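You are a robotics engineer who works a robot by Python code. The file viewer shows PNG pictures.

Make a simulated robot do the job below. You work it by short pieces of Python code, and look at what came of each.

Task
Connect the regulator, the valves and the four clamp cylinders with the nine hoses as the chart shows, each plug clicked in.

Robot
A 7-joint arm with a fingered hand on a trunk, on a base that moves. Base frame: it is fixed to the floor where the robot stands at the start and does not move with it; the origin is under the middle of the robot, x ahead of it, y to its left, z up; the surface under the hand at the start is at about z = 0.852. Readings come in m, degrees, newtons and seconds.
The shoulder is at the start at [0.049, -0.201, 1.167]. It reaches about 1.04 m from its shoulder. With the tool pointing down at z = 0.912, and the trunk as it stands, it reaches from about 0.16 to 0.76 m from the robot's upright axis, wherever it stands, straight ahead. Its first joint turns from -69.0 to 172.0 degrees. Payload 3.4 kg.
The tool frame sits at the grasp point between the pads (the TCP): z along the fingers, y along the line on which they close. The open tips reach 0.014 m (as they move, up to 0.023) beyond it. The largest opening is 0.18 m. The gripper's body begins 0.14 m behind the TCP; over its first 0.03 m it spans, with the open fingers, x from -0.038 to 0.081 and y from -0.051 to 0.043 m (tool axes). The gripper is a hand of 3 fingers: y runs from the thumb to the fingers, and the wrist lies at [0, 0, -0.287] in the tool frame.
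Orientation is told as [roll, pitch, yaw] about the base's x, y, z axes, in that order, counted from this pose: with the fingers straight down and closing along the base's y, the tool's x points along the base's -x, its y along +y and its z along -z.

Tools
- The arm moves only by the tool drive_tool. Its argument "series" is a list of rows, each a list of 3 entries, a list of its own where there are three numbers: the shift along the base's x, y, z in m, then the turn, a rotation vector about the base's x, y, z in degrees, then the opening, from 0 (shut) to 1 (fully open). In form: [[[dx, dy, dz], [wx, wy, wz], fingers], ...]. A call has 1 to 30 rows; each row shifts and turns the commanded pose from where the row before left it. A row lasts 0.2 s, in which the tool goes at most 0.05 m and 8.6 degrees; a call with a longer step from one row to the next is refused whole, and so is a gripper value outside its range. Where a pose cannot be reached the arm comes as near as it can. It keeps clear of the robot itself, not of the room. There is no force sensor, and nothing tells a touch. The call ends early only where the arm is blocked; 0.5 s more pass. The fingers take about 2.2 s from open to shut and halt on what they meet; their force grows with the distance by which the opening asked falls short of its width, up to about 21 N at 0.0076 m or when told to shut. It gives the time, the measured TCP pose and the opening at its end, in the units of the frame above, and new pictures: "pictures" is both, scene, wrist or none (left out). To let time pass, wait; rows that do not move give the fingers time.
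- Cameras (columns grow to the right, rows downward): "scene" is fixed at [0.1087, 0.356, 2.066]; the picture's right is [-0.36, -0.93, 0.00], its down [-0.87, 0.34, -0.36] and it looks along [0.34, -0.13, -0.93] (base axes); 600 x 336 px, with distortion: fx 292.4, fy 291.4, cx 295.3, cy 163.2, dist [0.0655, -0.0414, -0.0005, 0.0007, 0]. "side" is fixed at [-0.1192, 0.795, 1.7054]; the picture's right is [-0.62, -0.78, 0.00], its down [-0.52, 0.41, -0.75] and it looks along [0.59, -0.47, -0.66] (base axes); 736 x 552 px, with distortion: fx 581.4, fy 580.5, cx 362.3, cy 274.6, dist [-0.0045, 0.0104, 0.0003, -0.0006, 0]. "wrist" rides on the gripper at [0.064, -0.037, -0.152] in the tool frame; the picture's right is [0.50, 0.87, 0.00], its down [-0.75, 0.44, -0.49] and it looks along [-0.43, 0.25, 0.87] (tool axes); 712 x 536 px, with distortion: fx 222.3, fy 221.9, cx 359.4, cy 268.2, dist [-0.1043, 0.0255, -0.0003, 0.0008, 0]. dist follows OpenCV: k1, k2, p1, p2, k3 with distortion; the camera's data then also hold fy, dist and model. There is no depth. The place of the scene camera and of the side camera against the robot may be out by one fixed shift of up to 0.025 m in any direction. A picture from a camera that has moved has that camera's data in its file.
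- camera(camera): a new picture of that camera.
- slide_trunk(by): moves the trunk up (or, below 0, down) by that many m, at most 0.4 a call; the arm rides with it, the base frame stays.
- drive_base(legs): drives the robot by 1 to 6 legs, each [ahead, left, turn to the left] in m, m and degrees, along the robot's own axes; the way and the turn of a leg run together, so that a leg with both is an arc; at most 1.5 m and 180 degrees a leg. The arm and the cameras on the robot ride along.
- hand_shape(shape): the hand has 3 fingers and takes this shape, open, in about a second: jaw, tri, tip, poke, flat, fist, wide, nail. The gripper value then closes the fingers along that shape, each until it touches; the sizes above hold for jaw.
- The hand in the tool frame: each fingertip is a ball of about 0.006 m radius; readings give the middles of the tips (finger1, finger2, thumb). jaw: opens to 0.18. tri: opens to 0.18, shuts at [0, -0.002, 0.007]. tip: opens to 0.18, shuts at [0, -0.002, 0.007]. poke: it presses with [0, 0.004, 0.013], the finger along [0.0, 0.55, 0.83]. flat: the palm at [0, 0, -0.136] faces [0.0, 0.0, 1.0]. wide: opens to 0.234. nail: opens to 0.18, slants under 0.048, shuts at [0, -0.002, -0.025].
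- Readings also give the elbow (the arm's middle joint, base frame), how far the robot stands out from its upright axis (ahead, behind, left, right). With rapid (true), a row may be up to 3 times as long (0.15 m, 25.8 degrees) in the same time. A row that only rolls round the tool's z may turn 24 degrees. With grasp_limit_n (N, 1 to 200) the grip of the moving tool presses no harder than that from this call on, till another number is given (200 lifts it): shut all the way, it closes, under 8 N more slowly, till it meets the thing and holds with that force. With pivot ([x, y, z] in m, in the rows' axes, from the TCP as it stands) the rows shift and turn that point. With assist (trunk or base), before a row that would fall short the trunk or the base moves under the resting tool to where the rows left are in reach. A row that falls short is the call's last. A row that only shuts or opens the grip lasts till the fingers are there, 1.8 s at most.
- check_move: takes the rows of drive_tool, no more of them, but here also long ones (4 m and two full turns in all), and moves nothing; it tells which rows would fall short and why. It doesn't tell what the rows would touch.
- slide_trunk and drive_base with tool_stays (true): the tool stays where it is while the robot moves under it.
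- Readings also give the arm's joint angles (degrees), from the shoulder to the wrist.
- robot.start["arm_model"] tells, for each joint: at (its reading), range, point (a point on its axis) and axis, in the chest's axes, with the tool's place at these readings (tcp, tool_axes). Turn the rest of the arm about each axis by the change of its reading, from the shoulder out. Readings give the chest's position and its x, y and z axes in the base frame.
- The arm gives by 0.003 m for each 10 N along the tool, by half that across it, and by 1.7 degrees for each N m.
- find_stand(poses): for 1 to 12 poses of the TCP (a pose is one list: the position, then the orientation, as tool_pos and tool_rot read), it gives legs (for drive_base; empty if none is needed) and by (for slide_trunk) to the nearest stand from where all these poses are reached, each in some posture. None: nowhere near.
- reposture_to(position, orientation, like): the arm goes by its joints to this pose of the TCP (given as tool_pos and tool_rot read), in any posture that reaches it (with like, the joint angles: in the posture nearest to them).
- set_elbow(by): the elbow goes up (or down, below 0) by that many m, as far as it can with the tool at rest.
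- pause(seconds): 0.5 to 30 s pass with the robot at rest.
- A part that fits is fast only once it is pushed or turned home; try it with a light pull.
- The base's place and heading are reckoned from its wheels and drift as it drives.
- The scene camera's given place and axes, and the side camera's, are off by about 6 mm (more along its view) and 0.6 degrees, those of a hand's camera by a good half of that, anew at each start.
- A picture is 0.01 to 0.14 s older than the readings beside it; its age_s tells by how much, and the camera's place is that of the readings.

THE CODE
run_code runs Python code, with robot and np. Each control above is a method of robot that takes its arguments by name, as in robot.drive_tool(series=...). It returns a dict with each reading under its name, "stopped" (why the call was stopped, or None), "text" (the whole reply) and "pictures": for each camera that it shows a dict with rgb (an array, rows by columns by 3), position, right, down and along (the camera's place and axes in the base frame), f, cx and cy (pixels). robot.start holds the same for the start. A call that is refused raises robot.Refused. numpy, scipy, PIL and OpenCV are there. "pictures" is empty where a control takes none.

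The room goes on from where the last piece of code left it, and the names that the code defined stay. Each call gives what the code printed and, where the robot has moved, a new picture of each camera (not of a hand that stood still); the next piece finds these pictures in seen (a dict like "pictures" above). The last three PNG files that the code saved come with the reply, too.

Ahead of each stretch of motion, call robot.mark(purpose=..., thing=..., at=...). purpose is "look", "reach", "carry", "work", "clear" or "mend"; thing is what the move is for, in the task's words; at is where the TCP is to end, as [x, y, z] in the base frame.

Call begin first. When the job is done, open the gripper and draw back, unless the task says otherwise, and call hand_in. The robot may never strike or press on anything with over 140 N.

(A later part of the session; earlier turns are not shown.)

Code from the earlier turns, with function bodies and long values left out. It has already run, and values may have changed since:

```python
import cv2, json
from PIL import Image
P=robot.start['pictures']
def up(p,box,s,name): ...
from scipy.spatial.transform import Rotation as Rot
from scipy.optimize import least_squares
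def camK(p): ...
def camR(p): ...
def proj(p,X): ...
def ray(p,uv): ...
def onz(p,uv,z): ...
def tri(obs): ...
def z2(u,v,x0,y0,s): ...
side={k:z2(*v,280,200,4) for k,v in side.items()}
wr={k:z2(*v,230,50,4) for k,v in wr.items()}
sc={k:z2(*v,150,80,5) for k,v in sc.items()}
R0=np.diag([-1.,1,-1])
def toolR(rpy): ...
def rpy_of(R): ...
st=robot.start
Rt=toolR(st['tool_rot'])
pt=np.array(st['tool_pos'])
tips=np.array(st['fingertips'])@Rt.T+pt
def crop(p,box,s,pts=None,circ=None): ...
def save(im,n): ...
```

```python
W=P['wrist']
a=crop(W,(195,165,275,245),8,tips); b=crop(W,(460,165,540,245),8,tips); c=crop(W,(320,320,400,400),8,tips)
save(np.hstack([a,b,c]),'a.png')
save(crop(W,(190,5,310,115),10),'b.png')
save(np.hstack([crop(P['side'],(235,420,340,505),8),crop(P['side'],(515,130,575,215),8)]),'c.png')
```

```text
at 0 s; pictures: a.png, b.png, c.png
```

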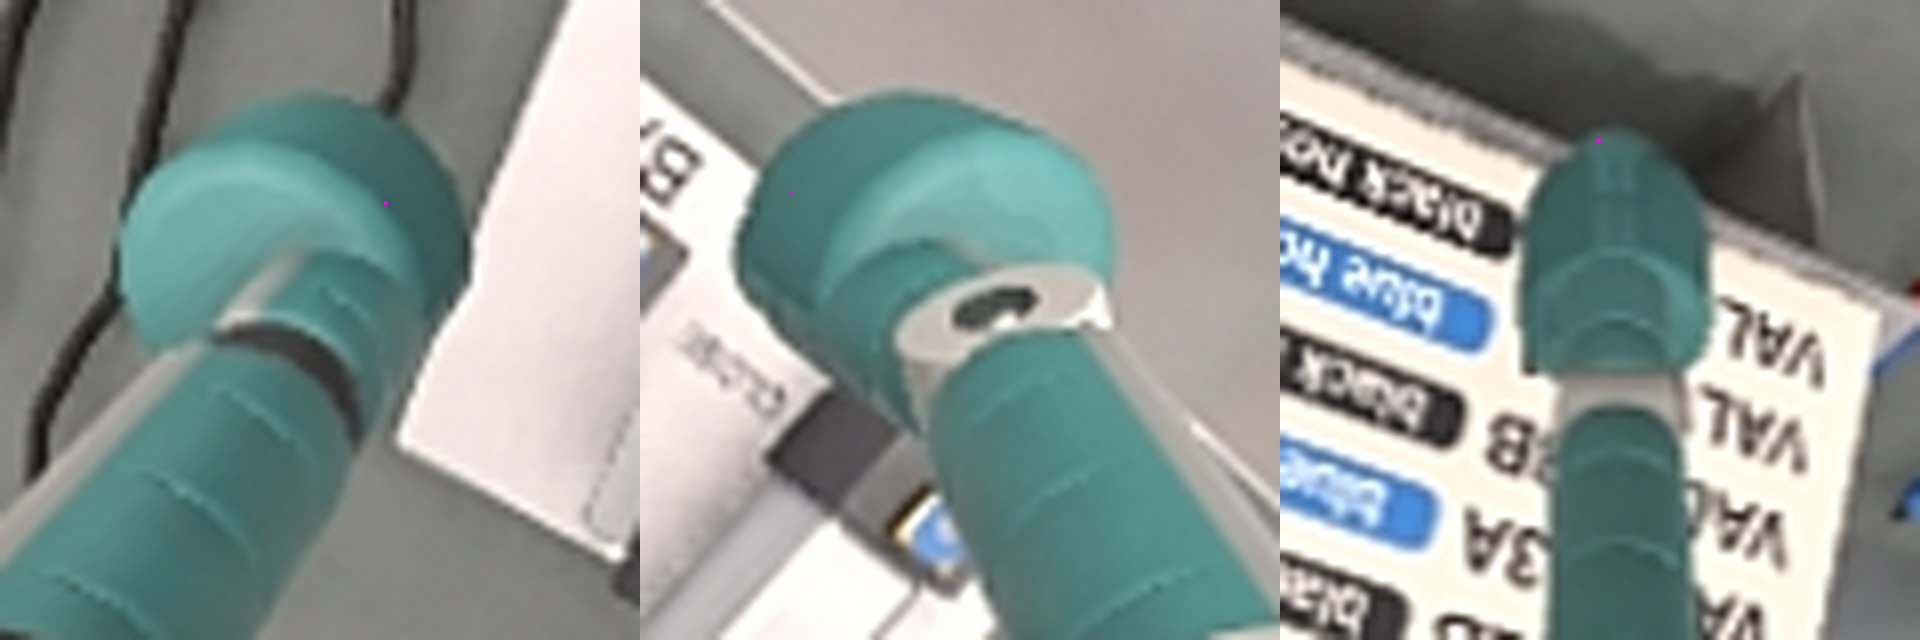

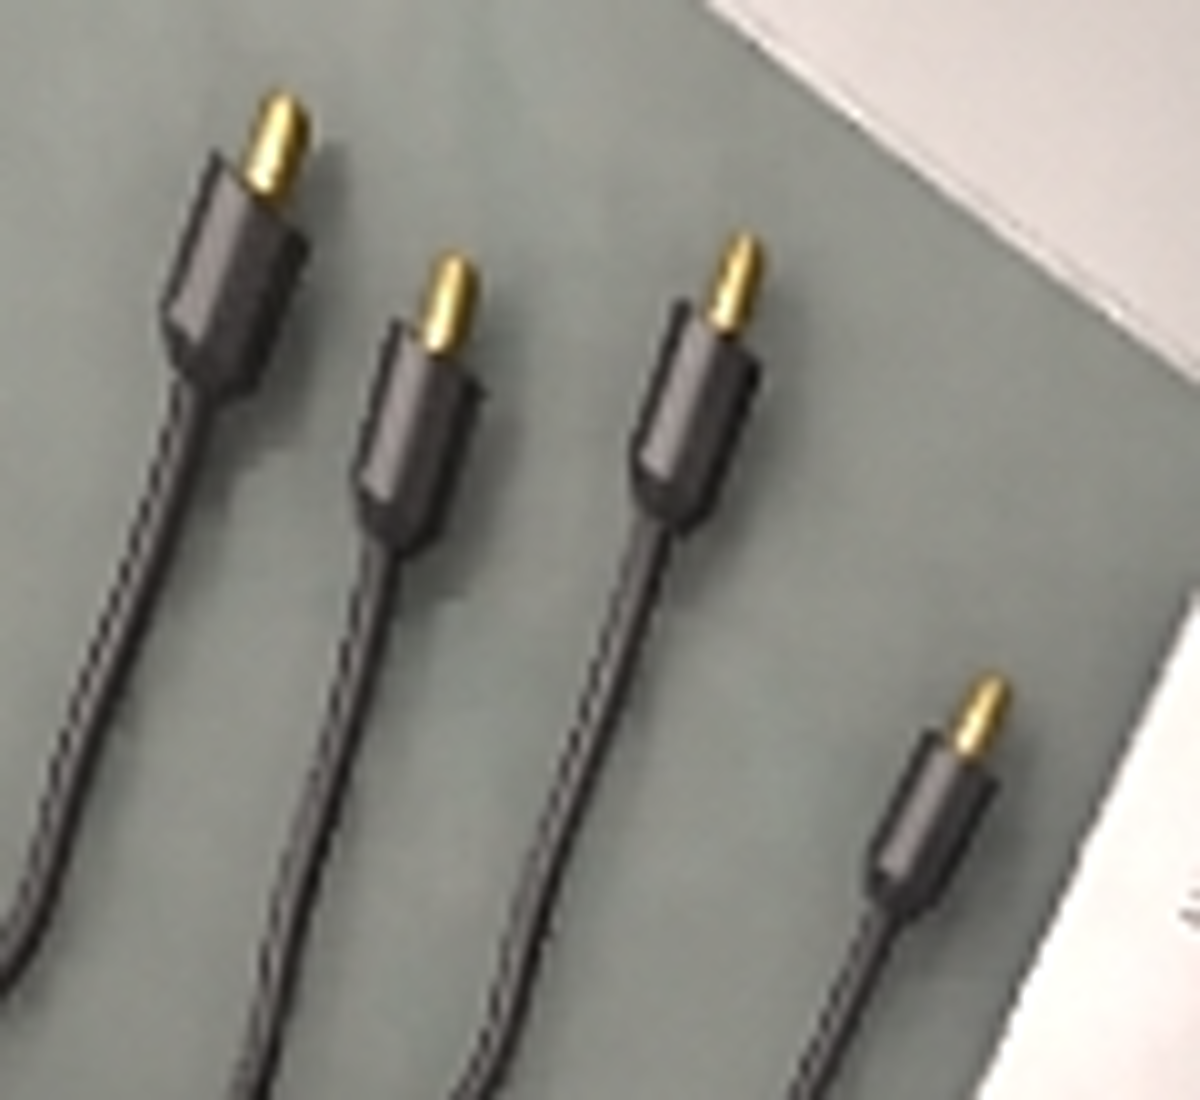

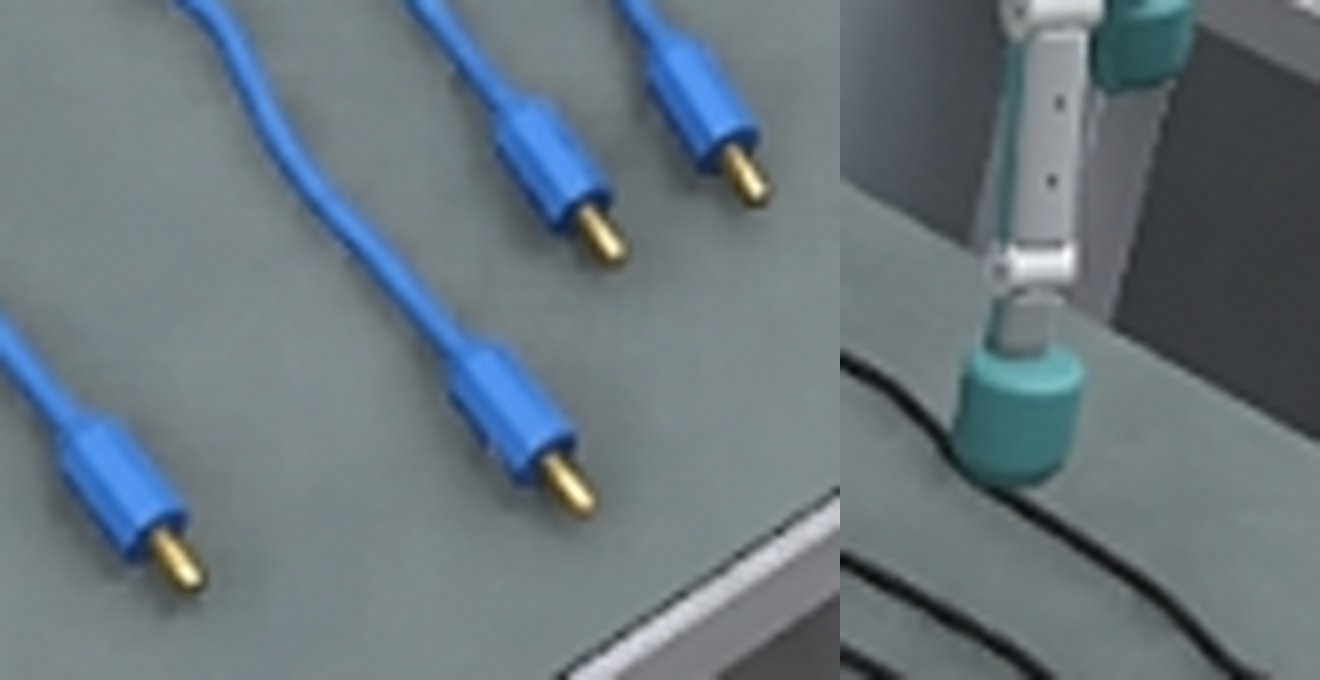

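```python
side.update({'c_nl':z2(438,907,280,200,4),'c_nr':z2(1268,376,280,200,4),'c_fl':z2(30,447,280,200,4),'c_fr':z2(809,68,280,200,4)})
wr.update({'c_nr':z2(324,52,230,50,4),'c_fr':z2(58,682,230,50,4)})
sc.update({'c_nl':z2(586,781,150,80,5),'c_nr':z2(1221,563,150,80,5),'c_fl':z2(472,411,150,80,5)})
# pin tips (centre of the round end)
side.update({'k1n':z2(1030,908,420,130,6),'k2n':z2(1214,891,420,130,6),'k3n':z2(1218,806,420,130,6),'k4n':z2(1273,781,420,130,6)})
wr.update({'k1n':z2(993,688,190,5,10),'k2n':z2(745,247,190,5,10),'k3n':z2(455,268,190,5,10),'k4n':z2(285,110,190,5,10)})
sc.update({'k1n':z2(1228,513,150,80,5),'k2n':z2(1312,526,150,80,5),'k3n':z2(1342,483,150,80,5),'k4n':z2(1377,475,150,80,5)})
side.update({'rn':z2(1179,841,80,230,4),'b1n':z2(997,856,80,230,4),'b2n':z2(926,884,80,230,4),'b3n':z2(909,1009,80,230,4),'b4n':z2(714,1048,80,230,4)})
sc.update({'rn':z2(545,795,150,80,5),'b1n':z2(453,777,150,80,5),'b2n':z2(414,785,150,80,5),'b3n':z2(385,852,150,80,5),'b4n':z2(288,846,150,80,5)})
side.update({'rf':z2(583,142,80,230,4),'b1f':z2(497,60,80,230,4),'b2f':z2(360,103,80,230,4),'b3f':z2(257,197,80,230,4),'b4f':z2(84,230,80,230,4)})
sc.update({'rf':z2(375,224,150,80,5),'b1f':z2(341,142,150,80,5),'b2f':z2(257,158,150,80,5),'b3f':z2(186,221,150,80,5),'b4f':z2(88,218,150,80,5)})
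def adj(p,dp,dr):
    q=dict(p); Rm=Rot.from_rotvec(dr).as_matrix()
    q['position']=p['position']+dp
    for k in ('right','down','along'): q[k]=Rm@p[k]
    return q
keys=list(side)
X0=np.array([tri([(P[c],d[k]) for c,d in (('side',side),('wrist',wr),('scene',sc)) if k in d])[0] for k in keys])
groups=[['1A','2A','3A','4A','1B','2B','3B','4B'],['LO','BO','FO','RO','LC','BC','FC','RC'],['c_nl','c_nr','c_fl','c_fr'],['k1n','k2n','k3n','k4n','rn','b1n','b2n','b3n','b4n','rf','b1f','b2f','b3f','b4f']]
def res(x,ret=False):
    sh=x[0:3]
    cams={'side':adj(P['side'],sh+x[3:6],x[6:9]),'scene':adj(P['scene'],sh+x[9:12],x[12:15]),'wrist':adj(P['wrist'],x[15:18],x[18:21])}
    X=x[21:].reshape(-1,3); D=dict(zip(keys,X))
    if ret: return cams,D
    r=[sh/0.013,x[3:6]/.005,x[6:9]/.007,x[9:12]/.005,x[12:15]/.007,x[15:18]/.0025,x[18:21]/.004]
    for c,d in (('side',side),('wrist',wr),('scene',sc)):
        r.append(((proj(cams[c],[D[k] for k in d])-np.array(list(d.values())))/0.3).ravel())
    for g in groups:
        z=np.array([D[k][2] for k in g]); r.append((z-z.mean())/0.0003)
    return np.concatenate(r)
s=least_squares(res,np.r_[np.zeros(21),X0.ravel()])
cams,D=res(s.x,True); print(s.cost,s.x[:21])
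for k in D: print(k,D[k])
```

```text
39.79636795559778 [ 0.0069  0.0081 -0.0067  0.0003  0.0026  0.0016  0.001   0.0071  0.0027  0.0007 -0.0014 -0.0025  0.0045  0.005  -0.0028 -0.0003 -0.0003  0.0002
 -0.0018  0.0028  0.0009]
SUP [0.5744 0.3582 0.9222]
INL [0.5599 0.2443 0.9141]
1B [0.5822 0.1579 0.9148]
2B [0.5793 0.0882 0.9147]
3B [0.5764 0.018  0.9147]
4B [ 0.5732 -0.0516  0.9147]
1A [0.5245 0.1603 0.9147]
2A [0.522  0.0907 0.9147]
3A [0.5191 0.021  0.9147]
4A [ 0.5164 -0.0487  0.9147]
LO [0.4395 0.333  0.9099]
BO [0.4347 0.2041 0.91  ]
FO [0.43   0.0747 0.9099]
RO [ 0.4247 -0.0548  0.9098]
LC [0.3379 0.3376 0.9099]
BC [0.3326 0.2081 0.9099]
FC [0.3278 0.0787 0.9099]
RC [ 0.3224 -0.051   0.9099]
c_nl [0.2984 0.4183 0.8547]
c_nr [ 0.2756 -0.1383  0.8546]
c_fl [0.6353 0.405  0.8547]
c_fr [ 0.6154 -0.1514  0.8546]
k1n [ 0.3088 -0.1673  0.8509]
k2n [ 0.2726 -0.2283  0.8509]
k3n [ 0.2991 -0.2711  0.8509]
k4n [ 0.2947 -0.3004  0.8508]
rn [0.2965 0.4525 0.8507]
b1n [0.3375 0.5163 0.8508]
b2n [0.3446 0.5468 0.8508]
b3n [0.3034 0.5833 0.8508]
b4n [0.3365 0.6517 0.8508]
rf [0.8467 0.4321 0.8508]
b1f [0.9427 0.4362 0.8508]
b2f [0.955  0.5153 0.8508]
b3f [0.9143 0.5933 0.8509]
b4f [0.9471 0.6761 0.8508]
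at 0 s; pictures: none, as the robot has not moved
```

```python
CAL={'side':(s.x[0:3]+s.x[3:6],s.x[6:9].copy()),'scene':(s.x[0:3]+s.x[9:12],s.x[12:15].copy())}
def ortho(p,xr,yr,z,res_,grid=0.01):
    xs=np.arange(xr[1],xr[0],-res_); ys=np.arange(yr[1],yr[0],-res_)
    Xg,Yg=np.meshgrid(xs,ys,indexing='ij')
    pts=np.c_[Xg.ravel(),Yg.ravel(),np.full(Xg.size,z)]
    uv=proj(p,pts).astype(np.float32)
    uv[((pts-p['position'])@p['along'])<0.01]=-10
    uv=uv.reshape(Xg.shape+(2,))
    im=cv2.remap(p['rgb'],uv[...,0],uv[...,1],cv2.INTER_CUBIC).copy()
    if grid:
        ov=im.copy()
        for x in np.arange(np.ceil(xr[0]/grid)*grid,xr[1],grid):
            r=int(round((xr[1]-x)/res_)); cv2.line(ov,(0,r),(im.shape[1],r),(255,255,0),1)
        for y in np.arange(np.ceil(yr[0]/grid)*grid,yr[1],grid):
            c=int(round((yr[1]-y)/res_)); cv2.line(ov,(c,0),(c,im.shape[0]),(255,255,0),1)
        im=cv2.addWeighted(im,.75,ov,.25,0)
        for x in np.arange(np.ceil(xr[0]/grid)*grid,xr[1],grid):
            r=int(round((xr[1]-x)/res_)); cv2.putText(im,'%.2f'%x,(0,r),0,.4,(255,255,0),1)
        for y in np.arange(np.ceil(yr[0]/grid)*grid,yr[1],grid):
            c=int(round((yr[1]-y)/res_)); cv2.putText(im,'%.2f'%y,(c-14,12),0,.4,(255,255,0),1)
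    return im
save(ortho(cams['side'],(0.28,0.42),(0.43,0.68),0.8508,0.0002),'a.png')
save(ortho(cams['wrist'],(0.26,0.39),(-0.33,-0.14),0.8508,0.0002),'b.png')
save(ortho(cams['scene'],(0.15,1.1),(-0.5,0.8),0.8508,0.001,0.1),'c.png')
# chart stand
for n,a,b in [('chart TL',(59,276,225,35,5),(228,57)),('chart TR',(889,41,225,35,5),(337,25)),('chart BL',(316,996,225,35,5),z2(500,236,150,80,5)),('chart BR',(1060,681,225,35,5),z2(958,94,150,80,5)),('shelf NL',(276,1036,225,35,5),z2(479,252,150,80,5)),('shelf NR',(1105,686,225,35,5),z2(983,97,150,80,5)),('shelf FL',(54,801,225,35,5),z2(416,52,150,80,5)),('leg L',(850,163,80,230,4),z2(526,277,150,80,5))]:
    print(n,*tri([(cams['side'],z2(*a)),(cams['scene'],b)]))
```

```text
chart TL [0.8811 0.3243 1.2174] [array([1.1, 0.5]), array([-0.6, -0.4])]
chart TR [ 0.8724 -0.0941  1.2176] [array([0.4, 0.2]), array([-0.2, -0.2])]
chart BL [0.731  0.3315 0.9617] [array([-0.2, -0.1]), array([0.1, 0.1])]
chart BR [ 0.7192 -0.0841  0.9606] [array([0.1, 0. ]), array([-0.1, -0. ])]
shelf NL [0.7288 0.3528 0.9521] [array([-0., -0.]), array([0., 0.])]
shelf NR [ 0.7115 -0.1065  0.9534] [array([-0.2, -0.1]), array([0.1, 0.1])]
shelf FL [0.9351 0.3423 0.9553] [array([-0.6, -0.3]), array([0.3, 0.2])]
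leg L [0.7498 0.3193 0.8409] [array([-0.1, -0. ]), array([0.1, 0. ])]
at 0 s; pictures: a.png, b.png, c.png
```

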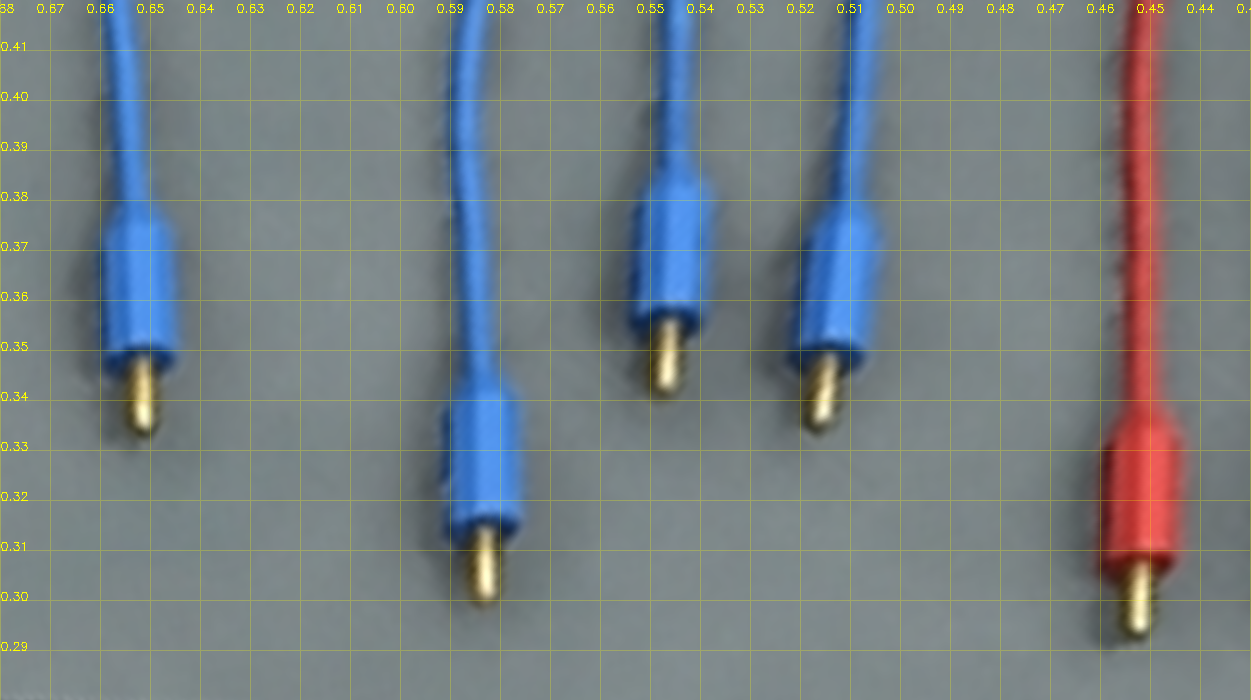

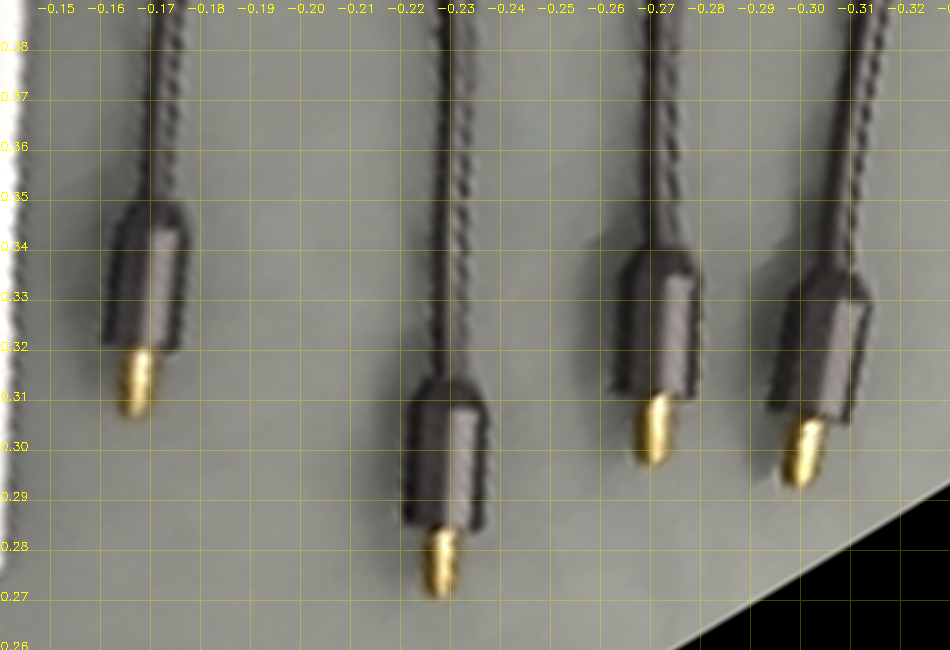

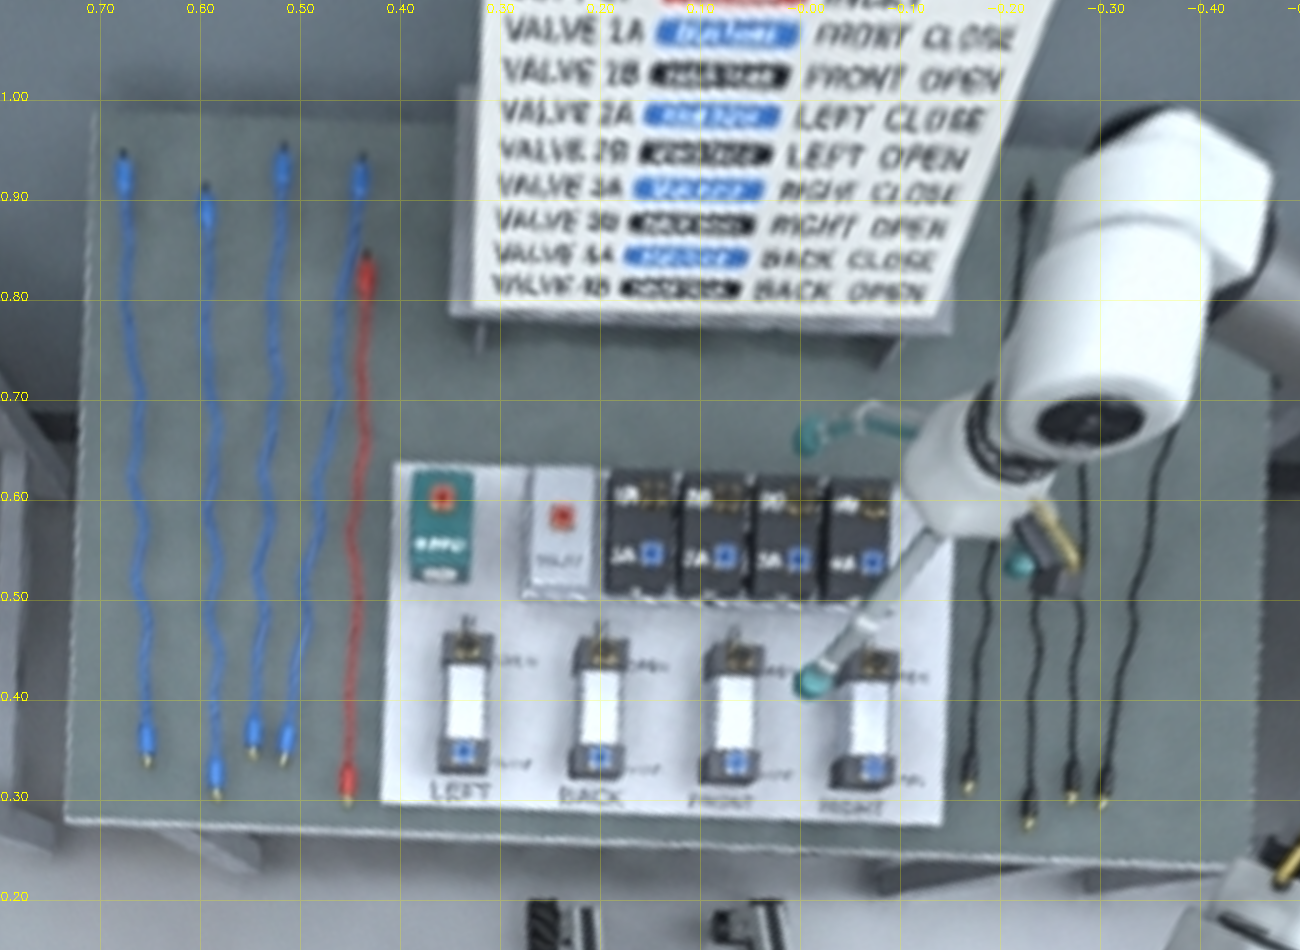

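```python
AM=robot.start['arm_model']
q0=np.array(AM['at']); QR=np.array(AM['range']); AP=np.array(AM['point']); AX=np.array(AM['axis']); AX/=np.linalg.norm(AX,axis=1,keepdims=True)
TCP0=np.array(AM['tcp']); TR0=np.array(AM['tool_axes']).T
u_,_,v_=np.linalg.svd(TR0); TR0=u_@v_
def rod(a,t):
    K=np.array([[0,-a[2],a[1]],[a[2],0,-a[0]],[-a[1],a[0],0]]); return np.eye(3)+np.sin(t)*K+(1-np.cos(t))*K@K
def fk(q,ch):
    cp,cR=ch; R=cR.copy(); t=cp.copy(); pts=[];axs=[]
    for i in range(7):
        pts.append(R@AP[i]+t); axs.append(R@AX[i])
        Ri=rod(AX[i],np.radians(q[i]-q0[i])); t=t+R@(AP[i]-Ri@AP[i]); R=R@Ri
    return R@TCP0+t,R@TR0,np.array(pts),np.array(axs)
def chest_of(r): return np.array(r['chest position']),np.array(r['chest axes']).T
CH=chest_of(robot.start)
print(fk(q0,CH)[:3])
def ik(p,R,ch,qi,it=60,mid=0.0):
    q=np.array(qi,float)
    for _ in range(it):
        pp,RR,pts,axs=fk(q,ch)
        e=np.r_[p-pp,0.3*Rot.from_matrix(R@RR.T).as_rotvec()]
        J=np.vstack([np.cross(axs,pp-pts).T,0.3*axs.T])
        w=np.ones(7)
        for k in range(3):
            Jw=J*w; Ji=Jw.T@np.linalg.inv(Jw@Jw.T+1e-4*np.eye(6)); dq=Ji@e
            if mid:
                g=-mid*(np.exp(-(QR[:,1]-q)/15)-np.exp(-(q-QR[:,0])/15)); dq=dq+w*((np.eye(7)-Ji@Jw)@g)
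            bad=((q<=QR[:,0])&(dq<0))|((q>=QR[:,1])&(dq>0))
            if not (bad&(w>0)).any(): break
            w[bad]=0
        dq=np.degrees(dq); m=np.abs(dq).max()
        if m>20: dq*=20/m
        q=np.clip(q+dq,QR[:,0],QR[:,1])
        if np.linalg.norm(e)<2e-4 and m<0.2: break
    return q,np.linalg.norm(e)
def pickR(az,th):
    # az: heading of the pin; th: lean of the hand from upright; thumb on top
    u=np.array([np.cos(np.radians(az)),np.sin(np.radians(az)),0]); t=np.radians(th); Z=np.array([0,0,1.])
    z=np.sin(t)*u-np.cos(t)*Z; y=-(np.cos(t)*u+np.sin(t)*Z)
    return np.c_[np.cross(y,z),y,z]
def insR(az,al):
    # az: heading from the plug to the thumb / wrist side; al: lean
    return pickR(az,-al)
rng=np.random.default_rng(0)
def sols(p,R,ch,n=25):
    out=[]
    for i in range(n):
        q,e=ik(np.array(p),R,ch,rng.uniform(QR[:,0],QR[:,1]),mid=0.3)
        if e<2e-3:
            m=np.minimum(q-QR[:,0],QR[:,1]-q).min()
            if not any(np.abs(q-o[1]).max()<25 for o in out): out.append((m,q,fk(q,ch)[2][3]))
    return sorted(out,key=lambda o:-o[0])
def chs(dx=0,dy=0,dz=0,yaw=0):
    Rz=Rot.from_euler('z',yaw,degrees=True).as_matrix()
    return Rz@CH[0]+np.array([dx,dy,dz]),Rz@CH[1]
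for dz in (0,0.15):
  for nm,p,R in [('k1n',(0.34,-0.17,0.855),pickR(180,50)),('k4n',(0.32,-0.305,0.855),pickR(175,50)),('kf',(0.87,-0.25,0.855),pickR(0,50)),('4B',(0.573,-0.05,0.95),insR(180,20)),('LO',(0.44,0.333,0.95),insR(180,20)),('LO2',(0.44,0.333,0.95),insR(-90,20))]:
    print(dz,nm)
    for m,q,e in sols(p,R,chs(dz=dz))[:4]: print('   %.0f'%m,q.round(0),e.round(2))
```

```text
(array([0.4136, 0.0464, 1.1942]), array([[-1.    , -0.    ,  0.0025],
       [ 0.    ,  1.    , -0.0013],
       [-0.0025, -0.0013, -1.    ]]), array([[ 0.0486, -0.1263,  1.1677],
       [ 0.0486, -0.2012,  1.1678],
       [ 0.1502, -0.2325,  1.2127],
       [ 0.3911, -0.276 ,  1.3296],
       [ 0.4379, -0.1835,  1.3863],
       [ 0.4129,  0.0467,  1.4814],
       [ 0.413 ,  0.0467,  1.4264]]))
0 k1n
   18 [ 100.   42. -109.  109.  133.  -97.   62.] [ 0.35 -0.44  1.18]
   14 [  96.   42. -115.   91.  -55.  101. -136.] [ 0.35 -0.44  1.15]
0 k4n
   12 [ 105.   60. -116.  110.  128. -103.   53.] [ 0.27 -0.52  1.19]
   11 [-55. 133.  35. 109. 139. -89.  41.] [ 0.3  -0.47  1.28]
   9 [ 100.   60. -120.   92.  -61.  106. -147.] [ 0.27 -0.52  1.17]
   7 [121. -16. 137. 106.  25.  77. 135.] [ 0.4  -0.12  1.31]
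0 kf
   51 [  82.   43.  -96.   85.   33.  -45. -110.] [ 0.34 -0.44  1.09]
   40 [  92.   41.  -98.   69. -124.   38.   48.] [ 0.36 -0.43  1.14]
   31 [  77.   41.  -72.   70. -133.   47.   38.] [ 0.34 -0.43  1.08]
   6 [ 52. -17.  22.  75. -16. -66. 162.] [ 0.34 -0.1   0.93]
0 4B
   39 [ 115.   33. -105.  104.  -94.   76. -109.] [ 0.37 -0.39  1.28]
   18 [ 115.   35. -106.  126.   80.  -77.   92.] [ 0.36 -0.4   1.27]
   0 [ -63.  147.   73.  104.  -93.   74. -109.] [ 0.37 -0.38  1.28]
   0 [-57. 147.  65. 126.  83. -70.  93.] [ 0.36 -0.39  1.31]
0 LO
   2 [112. -21. -95.  92.  86. -86. 114.] [ 0.38 -0.03  1.26]
   0 [109. -23. -91.  69. -96.  89. -88.] [ 0.38 -0.02  1.25]
0 LO2
   17 [108.  -6. -93.  98.  97. -64.  14.] [ 0.42 -0.13  1.25]
   11 [ 126.  -12. -122.   79.  -40.   46.  157.] [ 0.38 -0.1   1.34]
0.15 k1n
   25 [  85.   37. -112.   98.  121.  -90.   55.] [ 0.37 -0.41  1.24]
   19 [  77.   37. -110.   77.  -66.   96. -143.] [ 0.35 -0.41  1.21]
0.15 k4n
   20 [  82.   54. -109.   99.  115.  -95.   47.] [ 0.29 -0.49  1.25]
   16 [  76.   54. -108.   78.  -71.   99. -153.] [ 0.28 -0.49  1.22]
   8 [100. -15. 135.  96.  40.  73. 133.] [ 0.43 -0.12  1.32]
   0 [  89.  -23.  132.   80. -130.  -83.  -35.] [ 0.41 -0.07  1.26]
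0.15 kf
   52 [  68.   36.  -95.   68.   18.  -33. -101.] [ 0.34 -0.4   1.16]
   50 [  54.   32.  -67.   68.   16.  -39. -122.] [ 0.31 -0.38  1.1 ]
   30 [  79.   34.  -99.   56. -134.   26.   55.] [ 0.37 -0.39  1.22]
   6 [ 48. -17.  30.  61. -14. -47. 158.] [ 0.32 -0.11  1.06]
0.15 4B
   39 [  91.   34.  -96.  103. -115.   76. -106.] [ 0.38 -0.39  1.29]
   21 [ 84.  36. -98. 123.  54. -83.  91.] [ 0.37 -0.4   1.25]
   0 [  25.  -19.  -20.  110.  -20. -115.   12.] [ 0.2  -0.07  0.99]
0.15 LO
   1 [  85.  -22. -101.   89.   62.  -90.  113.] [ 0.39 -0.03  1.25]
   0 [  84.  -23.  -91.   69. -121.   90.  -88.] [ 0.38 -0.02  1.25]
0.15 LO2
   17 [ 87.  -6. -98.  96.  76. -64.  14.] [ 0.42 -0.13  1.26]
   9 [  64.  -10.  -66.   75. -123.   87.  163.] [ 0.37 -0.11  1.13]
at 0 s; pictures: none, as the robot has not moved
```

```python
a=ortho(cams['side'],(0.24,1.0),(-0.48,-0.05),0.849,0.0008,0.05)
b=ortho(cams['wrist'],(0.24,1.0),(-0.48,-0.05),0.849,0.0008,0.05)
save(np.hstack([a,b]),'a.png')
print(onz(cams['side'],[z2(310,75,420,130,6),z2(132,132,420,130,6),z2(110,180,420,130,6)],0.8508))
import inspect
print([m for m in dir(robot) if not m.startswith('_')])
```

```text
[[ 0.8957 -0.4084  0.8508]
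 [ 0.9098 -0.3002  0.8508]
 [ 0.884  -0.2606  0.8508]]
['Refused', 'start']
at 0 s; pictures: a.png
```

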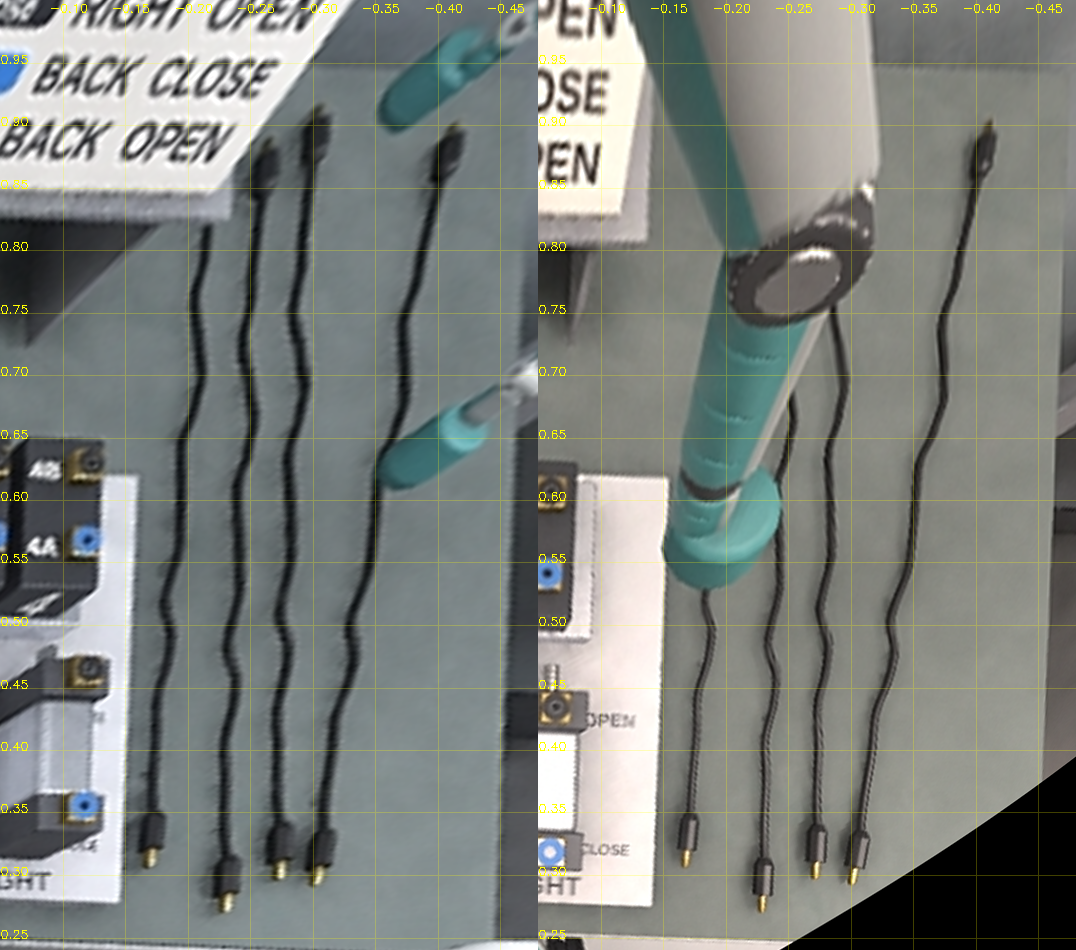

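```python
from scipy.spatial.transform import Slerp
from scipy.ndimage import gaussian_filter1d
class S: pass
S.r=robot.start; S.p=np.array(S.r['tool_pos']); S.R=toolR(S.r['tool_rot']); S.g=1.0
LOG=[]   # readings with pictures
def keep(r,tag):
    if r['pictures']: LOG.append(dict(tag=tag,r={k:v for k,v in r.items() if k not in('pictures','text')},pics=r['pictures']))
keep(robot.start,'start')
def meas(r=None):
    r=r or S.r; return np.array(r['tool_pos']),toolR(r['tool_rot'])
def rows_for(wps,v=0.045,w=8.0,smooth=0.12,ease=True,nmin=1,p0=None,R0_=None,g0=None):
    ps=[S.p if p0 is None else p0]+[np.array(x[0],float) for x in wps]; Rs=[S.R if R0_ is None else R0_]+[x[1] for x in wps]
    gs=[S.g if g0 is None else g0]
    for x in wps: gs.append(x[2] if len(x)>2 and x[2] is not None else gs[-1])
    T=[0]
    for i in range(len(wps)):
        vi=wps[i][3] if len(wps[i])>3 else v
        T.append(T[-1]+max(np.linalg.norm(ps[i+1]-ps[i])/vi,np.degrees(Rot.from_matrix(Rs[i+1]@Rs[i].T).magnitude())/w,1e-3))
    T=np.array(T); N=600; tt=np.linspace(0,T[-1],N)
    Pp=np.stack([np.interp(tt,T,np.array(ps)[:,k]) for k in range(3)],1); G=np.interp(tt,T,gs)
    Q=Slerp(T,Rot.from_matrix(np.array(Rs)))(tt).as_quat()
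    for i in range(1,N):
        if Q[i]@Q[i-1]<0: Q[i]*=-1
    if len(wps)>1 and smooth:
        sg=min(smooth*6/T[-1],0.08)*N; m=int(4*sg)+1
        def sm(A):
            B=np.vstack([2*A[0]-A[m:0:-1],A,2*A[-1]-A[-2:-m-2:-1]]); return gaussian_filter1d(B,sg,axis=0)[m:m+N]
        Pp=sm(Pp); Q=sm(Q)
    n=max(nmin,int(np.ceil(T[-1]+(1 if ease and T[-1]>2.5 else 0))))
    wt=np.ones(n)
    if ease and n>=4: wt[0]=wt[-1]=0.5
    f=np.r_[0,np.cumsum(wt)]/wt.sum()*(N-1)
    I=lambda A:np.stack([np.interp(f,np.arange(N),A[:,k]) for k in range(A.shape[1])],1)
    Pn=I(Pp); Rn=Rot.from_quat(I(Q)); Gn=I(G[:,None])[:,0]
    rows=[[(Pn[i+1]-Pn[i]).tolist(),np.degrees((Rn[i+1]*Rn[i].inv()).as_rotvec()).tolist(),float(np.clip(Gn[i+1],0,1))] for i in range(n)]
    return rows
def show(r):
    p,R=meas(r)
    print('t',r['t'],'stop',r['stopped'],'pos',p,'err mm',((p-S.p)*1e3).round(1),'rot err',np.degrees(Rot.from_matrix(R@S.R.T).as_rotvec()).round(1),'w',r['gripper_width'])
    print('  q',r['joint angles'],'tips',(np.array(r['fingertips'])*1e3).round(1).tolist())
def send(rows,tag='',pics='both',quiet=False,**kw):
    for i in range(0,len(rows),30):
        part=rows[i:i+30]; last=i+30>=len(rows)
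        r=robot.drive_tool(series=part,**(dict(pictures=pics) if last and pics else {}),**kw)
        for d,wv,g in part:
            S.p=S.p+np.array(d); S.R=Rot.from_rotvec(np.radians(wv)).as_matrix()@S.R; S.g=g
        S.r=r
        if r['stopped']:
            print('STOPPED',r['text']); show(r); S.p,S.R=meas(r); keep(r,tag); return r
    if pics=='both' and 'side' not in r['pictures']:
        r['pictures'].update(robot.camera(camera='side')['pictures'])
    keep(r,tag)
    if not quiet: show(r)
    return r
def chk(rows):
    out=robot.check_move(series=rows[:30]); print(out['text']); return out
def sim(rows,ch=None,q=None,p=None,R=None):
    ch=ch or chest_of(S.r); q=np.array(S.r['joint angles']) if q is None else q; p=S.p.copy() if p is None else p; R=S.R.copy() if R is None else R; worst=0;mm=999
    for d,wv,g in rows:
        p=p+d; R=Rot.from_rotvec(np.radians(wv)).as_matrix()@R
        q,e=ik(p,R,ch,q,it=8,mid=0.05); worst=max(worst,e); mm=min(mm,np.minimum(q-QR[:,0],QR[:,1]-q).min())
    print('sim n',len(rows),'q',q.round(0),'worst',round(worst,4),'margin',round(mm),'elbow',fk(q,ch)[2][3].round(2)); return q,p,R
Rp=pickR(-4,50); pre=np.array([0.885,-0.218,0.858])-0.07*Rp[:,2]+[0,0,0.02]
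rows=rows_for([((0.66,-0.19,1.06),Slerp([0,1],Rot.from_matrix([S.R,Rp]))(0.7).as_matrix(),0.3),(pre,Rp,0.17)])
sim(rows); chk(rows)
robot.mark(purpose='reach',thing='far plug of the first black hose',at=pre.tolist())
r=send(rows[:8],'k1f way')
print(r['text'])
rest=rows[8:]
```

```text
sim n 15 q [ 107.   40. -110.   82. -125.   48.   65.] worst 0.0 margin 5 elbow [ 0.36 -0.43  1.22]
every row is in reach
fingertips at the last pose, as now bent (base frame): [[0.799, -0.294, 0.882], [0.811, -0.128, 0.882], [0.897, -0.217, 0.992]]
t 3.0 stop None pos [ 0.623  -0.1525  1.0818] err mm [0.4 1.1 1.4] rot err [-0.2 -0.1 -0.3] w 0.0723
  q [128.1, 37.5, -103.9, 100.1, -95.4, 88.4, 101.2] tips [[36.4, 21.0, 6.3], [-37.0, 21.2, 6.5], [-0.1, -43.0, 7.1]]
t: 3.0
tool_pos: [0.623, -0.1525, 1.0818]
tool_rot: [-30.2, -9.6, 50.9]
gripper_width: 0.0723
shape: jaw
fingertips: [[0.0364, 0.021, 0.0063], [-0.037, 0.0212, 0.0065], [-0.0001, -0.043, 0.0071]]
joint angles: [128.1, 37.5, -103.9, 100.1, -95.4, 88.4, 101.2]
elbow: [0.3207, -0.4108, 1.3324]
joints allow a turn about the tool's z of: [70.0, -270.0]
trunk travel left (down, up): [-0.275, 0.267]
robot x, y, heading: [-0.0015, 0.0013, 0.1]
stands out: [0.663, 0.256, 0.238, 0.493]
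chest position: [0.0334, -0.0043, 1.1685]
chest axes: [[0.9951, 0.0004, -0.0991], [0.0, 1.0, 0.0037], [0.0991, -0.0037, 0.9951]]
at 3 s; pictures: scene, wrist, side
```

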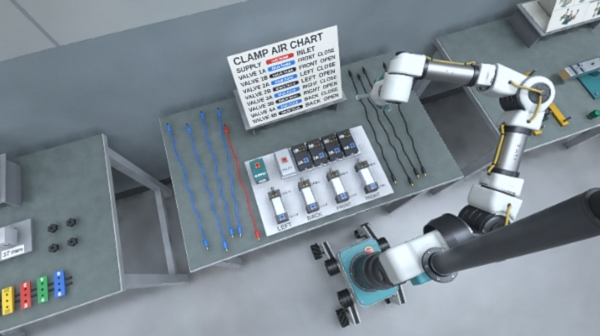

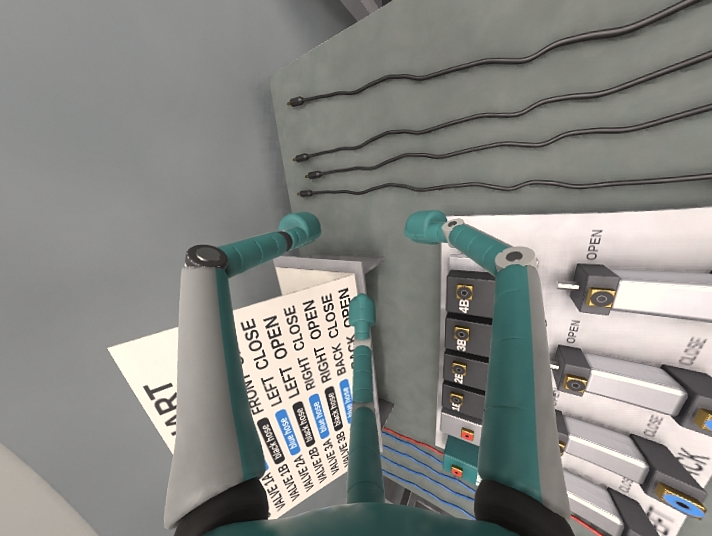

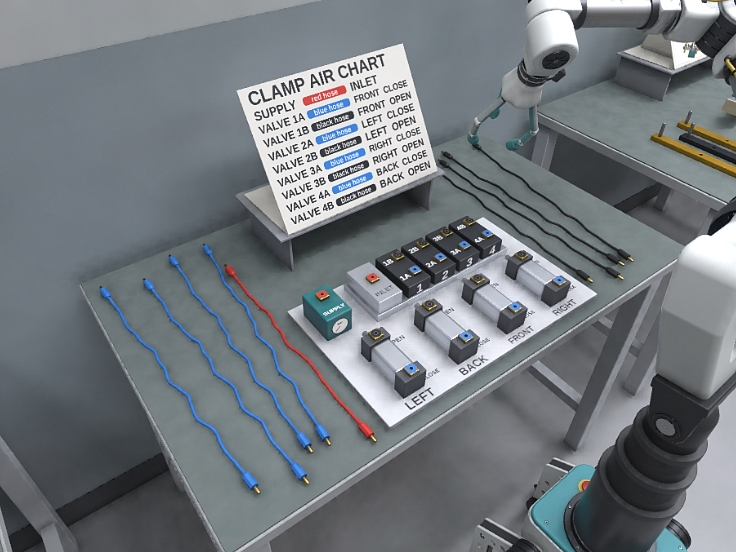

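```python
PORTS=['SUP','INL','1B','2B','3B','4B','1A','2A','3A','4A','LO','BO','FO','RO','LC','BC','FC','RC']
PT={k:D[k].copy() for k in PORTS}
HE=np.zeros(6)  # correction of the wrist camera in its own axes: shift, turn
def wcam(p,he=None):
    he=HE if he is None else he
    Rc=camR(p); return adj(p,Rc.T@he[:3],Rc.T@he[3:])
def cam(e,name):
    p=e['pics'][name]
    return wcam(p) if name=='wrist' else adj(p,*CAL[name])
def patch(p,X,h=0.02,rs=0.00025):
    n=int(round(h/rs)); g=np.arange(-n,n+1)*rs
    Xg,Yg=np.meshgrid(X[0]-g,X[1]-g,indexing='ij')
    pts=np.c_[Xg.ravel(),Yg.ravel(),np.full(Xg.size,X[2])]
    uv=proj(p,pts).astype(np.float32).reshape(Xg.shape+(2,))
    return cv2.remap(p['rgb'],uv[...,0],uv[...,1],cv2.INTER_CUBIC)
def inview(p,X,m=8):
    d=np.array(X)-p['position']; 
    if d@p['along']<0.3*np.linalg.norm(d): return False
    u,v=proj(p,X)[0]; H,W_=p['rgb'].shape[:2]; return m<u<W_-m and m<v<H-m
def findport(p,X,sr=0.005,rad=0.0095):
    rs=0.00025; im=patch(p,X,0.02,rs).astype(np.float32); n=im.shape[0]//2; k=int(rad/rs); m=int(sr/rs)
    im=cv2.GaussianBlur(im,(0,0),1.5)
    yy,xx=np.mgrid[-k:k+1,-k:k+1]; mask=(xx**2+yy**2<=k*k)
    sc_=np.zeros((2*m+1,2*m+1))
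    def f(i,j):
        A=im[n+i-k:n+i+k+1,n+j-k:n+j+k+1]; B=A[::-1,::-1]; a=A[mask]; b=B[mask]; mu=a.mean(0)
        return ((a-mu)*(b-mu)).sum()/(((a-mu)**2).sum()+a.size*20)
    best=max(((f(i,j),i,j) for i in range(-m,m+1,2) for j in range(-m,m+1,2)))
    best=max(((f(i,j),i,j) for i in range(best[1]-1,best[1]+2) for j in range(best[2]-1,best[2]+2)))
    v,i,j=best
    par=lambda a,b,c:0.5*(a-c)/(a-2*b+c) if a-2*b+c<0 else 0
    ii=i+np.clip(par(f(i-1,j),v,f(i+1,j)),-1,1); jj=j+np.clip(par(f(i,j-1),v,f(i,j+1)),-1,1)
    return np.array([X[0]-ii*rs,X[1]-jj*rs,X[2]]),v
def portsheet(e,name='wrist',names=None,sr=0.005,fn='a.png'):
    p=cam(e,name); tiles=[]; out={}
    for k in names or PORTS:
        if not inview(p,PT[k]): continue
        Y,v=findport(p,PT[k],sr); out[k]=(proj(p,Y)[0],v,Y-PT[k])
        t=patch(p,PT[k],0.02,0.0002).copy(); c=(int(round(100-(Y[1]-PT[k][1])/0.0002)),int(round(100-(Y[0]-PT[k][0])/0.0002)))
        cv2.circle(t,c,1,(255,0,255),-1); cv2.circle(t,c,48,(0,255,0),1); cv2.putText(t,'%s %.2f'%(k,v),(2,14),0,.5,(255,255,0),1); tiles.append(t)
    if tiles and fn:
        while len(tiles)%6: tiles.append(np.zeros_like(tiles[0]))
        save(np.vstack([np.hstack(tiles[i:i+6]) for i in range(0,len(tiles),6)]),fn)
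    return out
o0=portsheet(LOG[0],fn='a.png'); o1=portsheet(LOG[1],fn='b.png'); os_=portsheet(LOG[1],'side',fn='c.png')
for o in (o0,o1,os_): print({k:(round(float(v[1]),2),(v[2][:2]*1e3).round(1).tolist()) for k,v in o.items()})
```

```text
{'SUP': (0.77, [2.5, 2.2]), 'INL': (0.84, [2.8, 1.6]), '1B': (0.39, [1.5, 1.8]), '2B': (0.57, [1.7, 1.3]), '3B': (0.7, [1.9, 1.4]), '4B': (0.62, [2.1, 1.3]), '1A': (0.92, [2.3, 1.3]), '2A': (0.91, [2.1, 1.0]), '3A': (0.94, [2.1, 0.8]), '4A': (0.95, [2.0, 0.8]), 'LO': (0.61, [2.4, 2.8]), 'BO': (0.67, [2.1, 1.7]), 'FO': (0.74, [1.5, 0.8]), 'RO': (0.78, [1.7, 0.6]), 'LC': (0.44, [5.5, -1.8]), 'BC': (0.78, [1.9, 1.4]), 'FC': (0.94, [1.7, 0.9]), 'RC': (0.94, [2.0, 1.0])}
{'SUP': (0.78, [-3.3, 2.9]), 'INL': (0.89, [-3.5, 1.4]), '1B': (0.5, [-4.3, 0.6]), '2B': (0.65, [-4.1, 0.2]), '3B': (0.82, [-3.7, 0.6]), '4B': (0.79, [-3.4, 0.6]), '1A': (-0.27, [-5.0, 3.8]), '2A': (0.01, [-5.5, -5.5]), '3A': (0.14, [-2.9, 2.6]), '4A': (-0.08, [5.2, 4.6]), 'LO': (-0.31, [5.0, -5.1]), 'BO': (0.06, [-0.6, -1.4]), 'FO': (0.75, [-4.3, 0.6]), 'RO': (0.79, [-3.7, 0.1]), 'BC': (0.97, [-4.3, 1.9])}
{'SUP': (0.8, [0.6, -0.3]), 'INL': (0.85, [0.4, -0.5]), '1B': (0.47, [1.8, -3.4]), '2B': (0.3, [-0.4, 0.1]), '3B': (0.41, [-0.7, 0.8]), '4B': (0.28, [-0.1, 0.5]), '1A': (0.84, [0.3, 0.3]), '2A': (0.82, [-0.5, 0.3]), '3A': (0.84, [-0.1, 0.3]), '4A': (0.78, [-0.5, 0.3]), 'LO': (0.84, [0.8, 0.3]), 'BO': (0.81, [0.3, -0.4]), 'FO': (0.71, [-0.3, -0.7]), 'RO': (0.53, [-0.4, -0.7]), 'LC': (0.92, [0.5, -0.1]), 'BC': (0.95, [0.6, -0.2]), 'FC': (0.93, [0.1, -0.4]), 'RC': (0.92, [0.1, -0.3])}
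at 3 s; pictures: a.png, b.png, c.png
```

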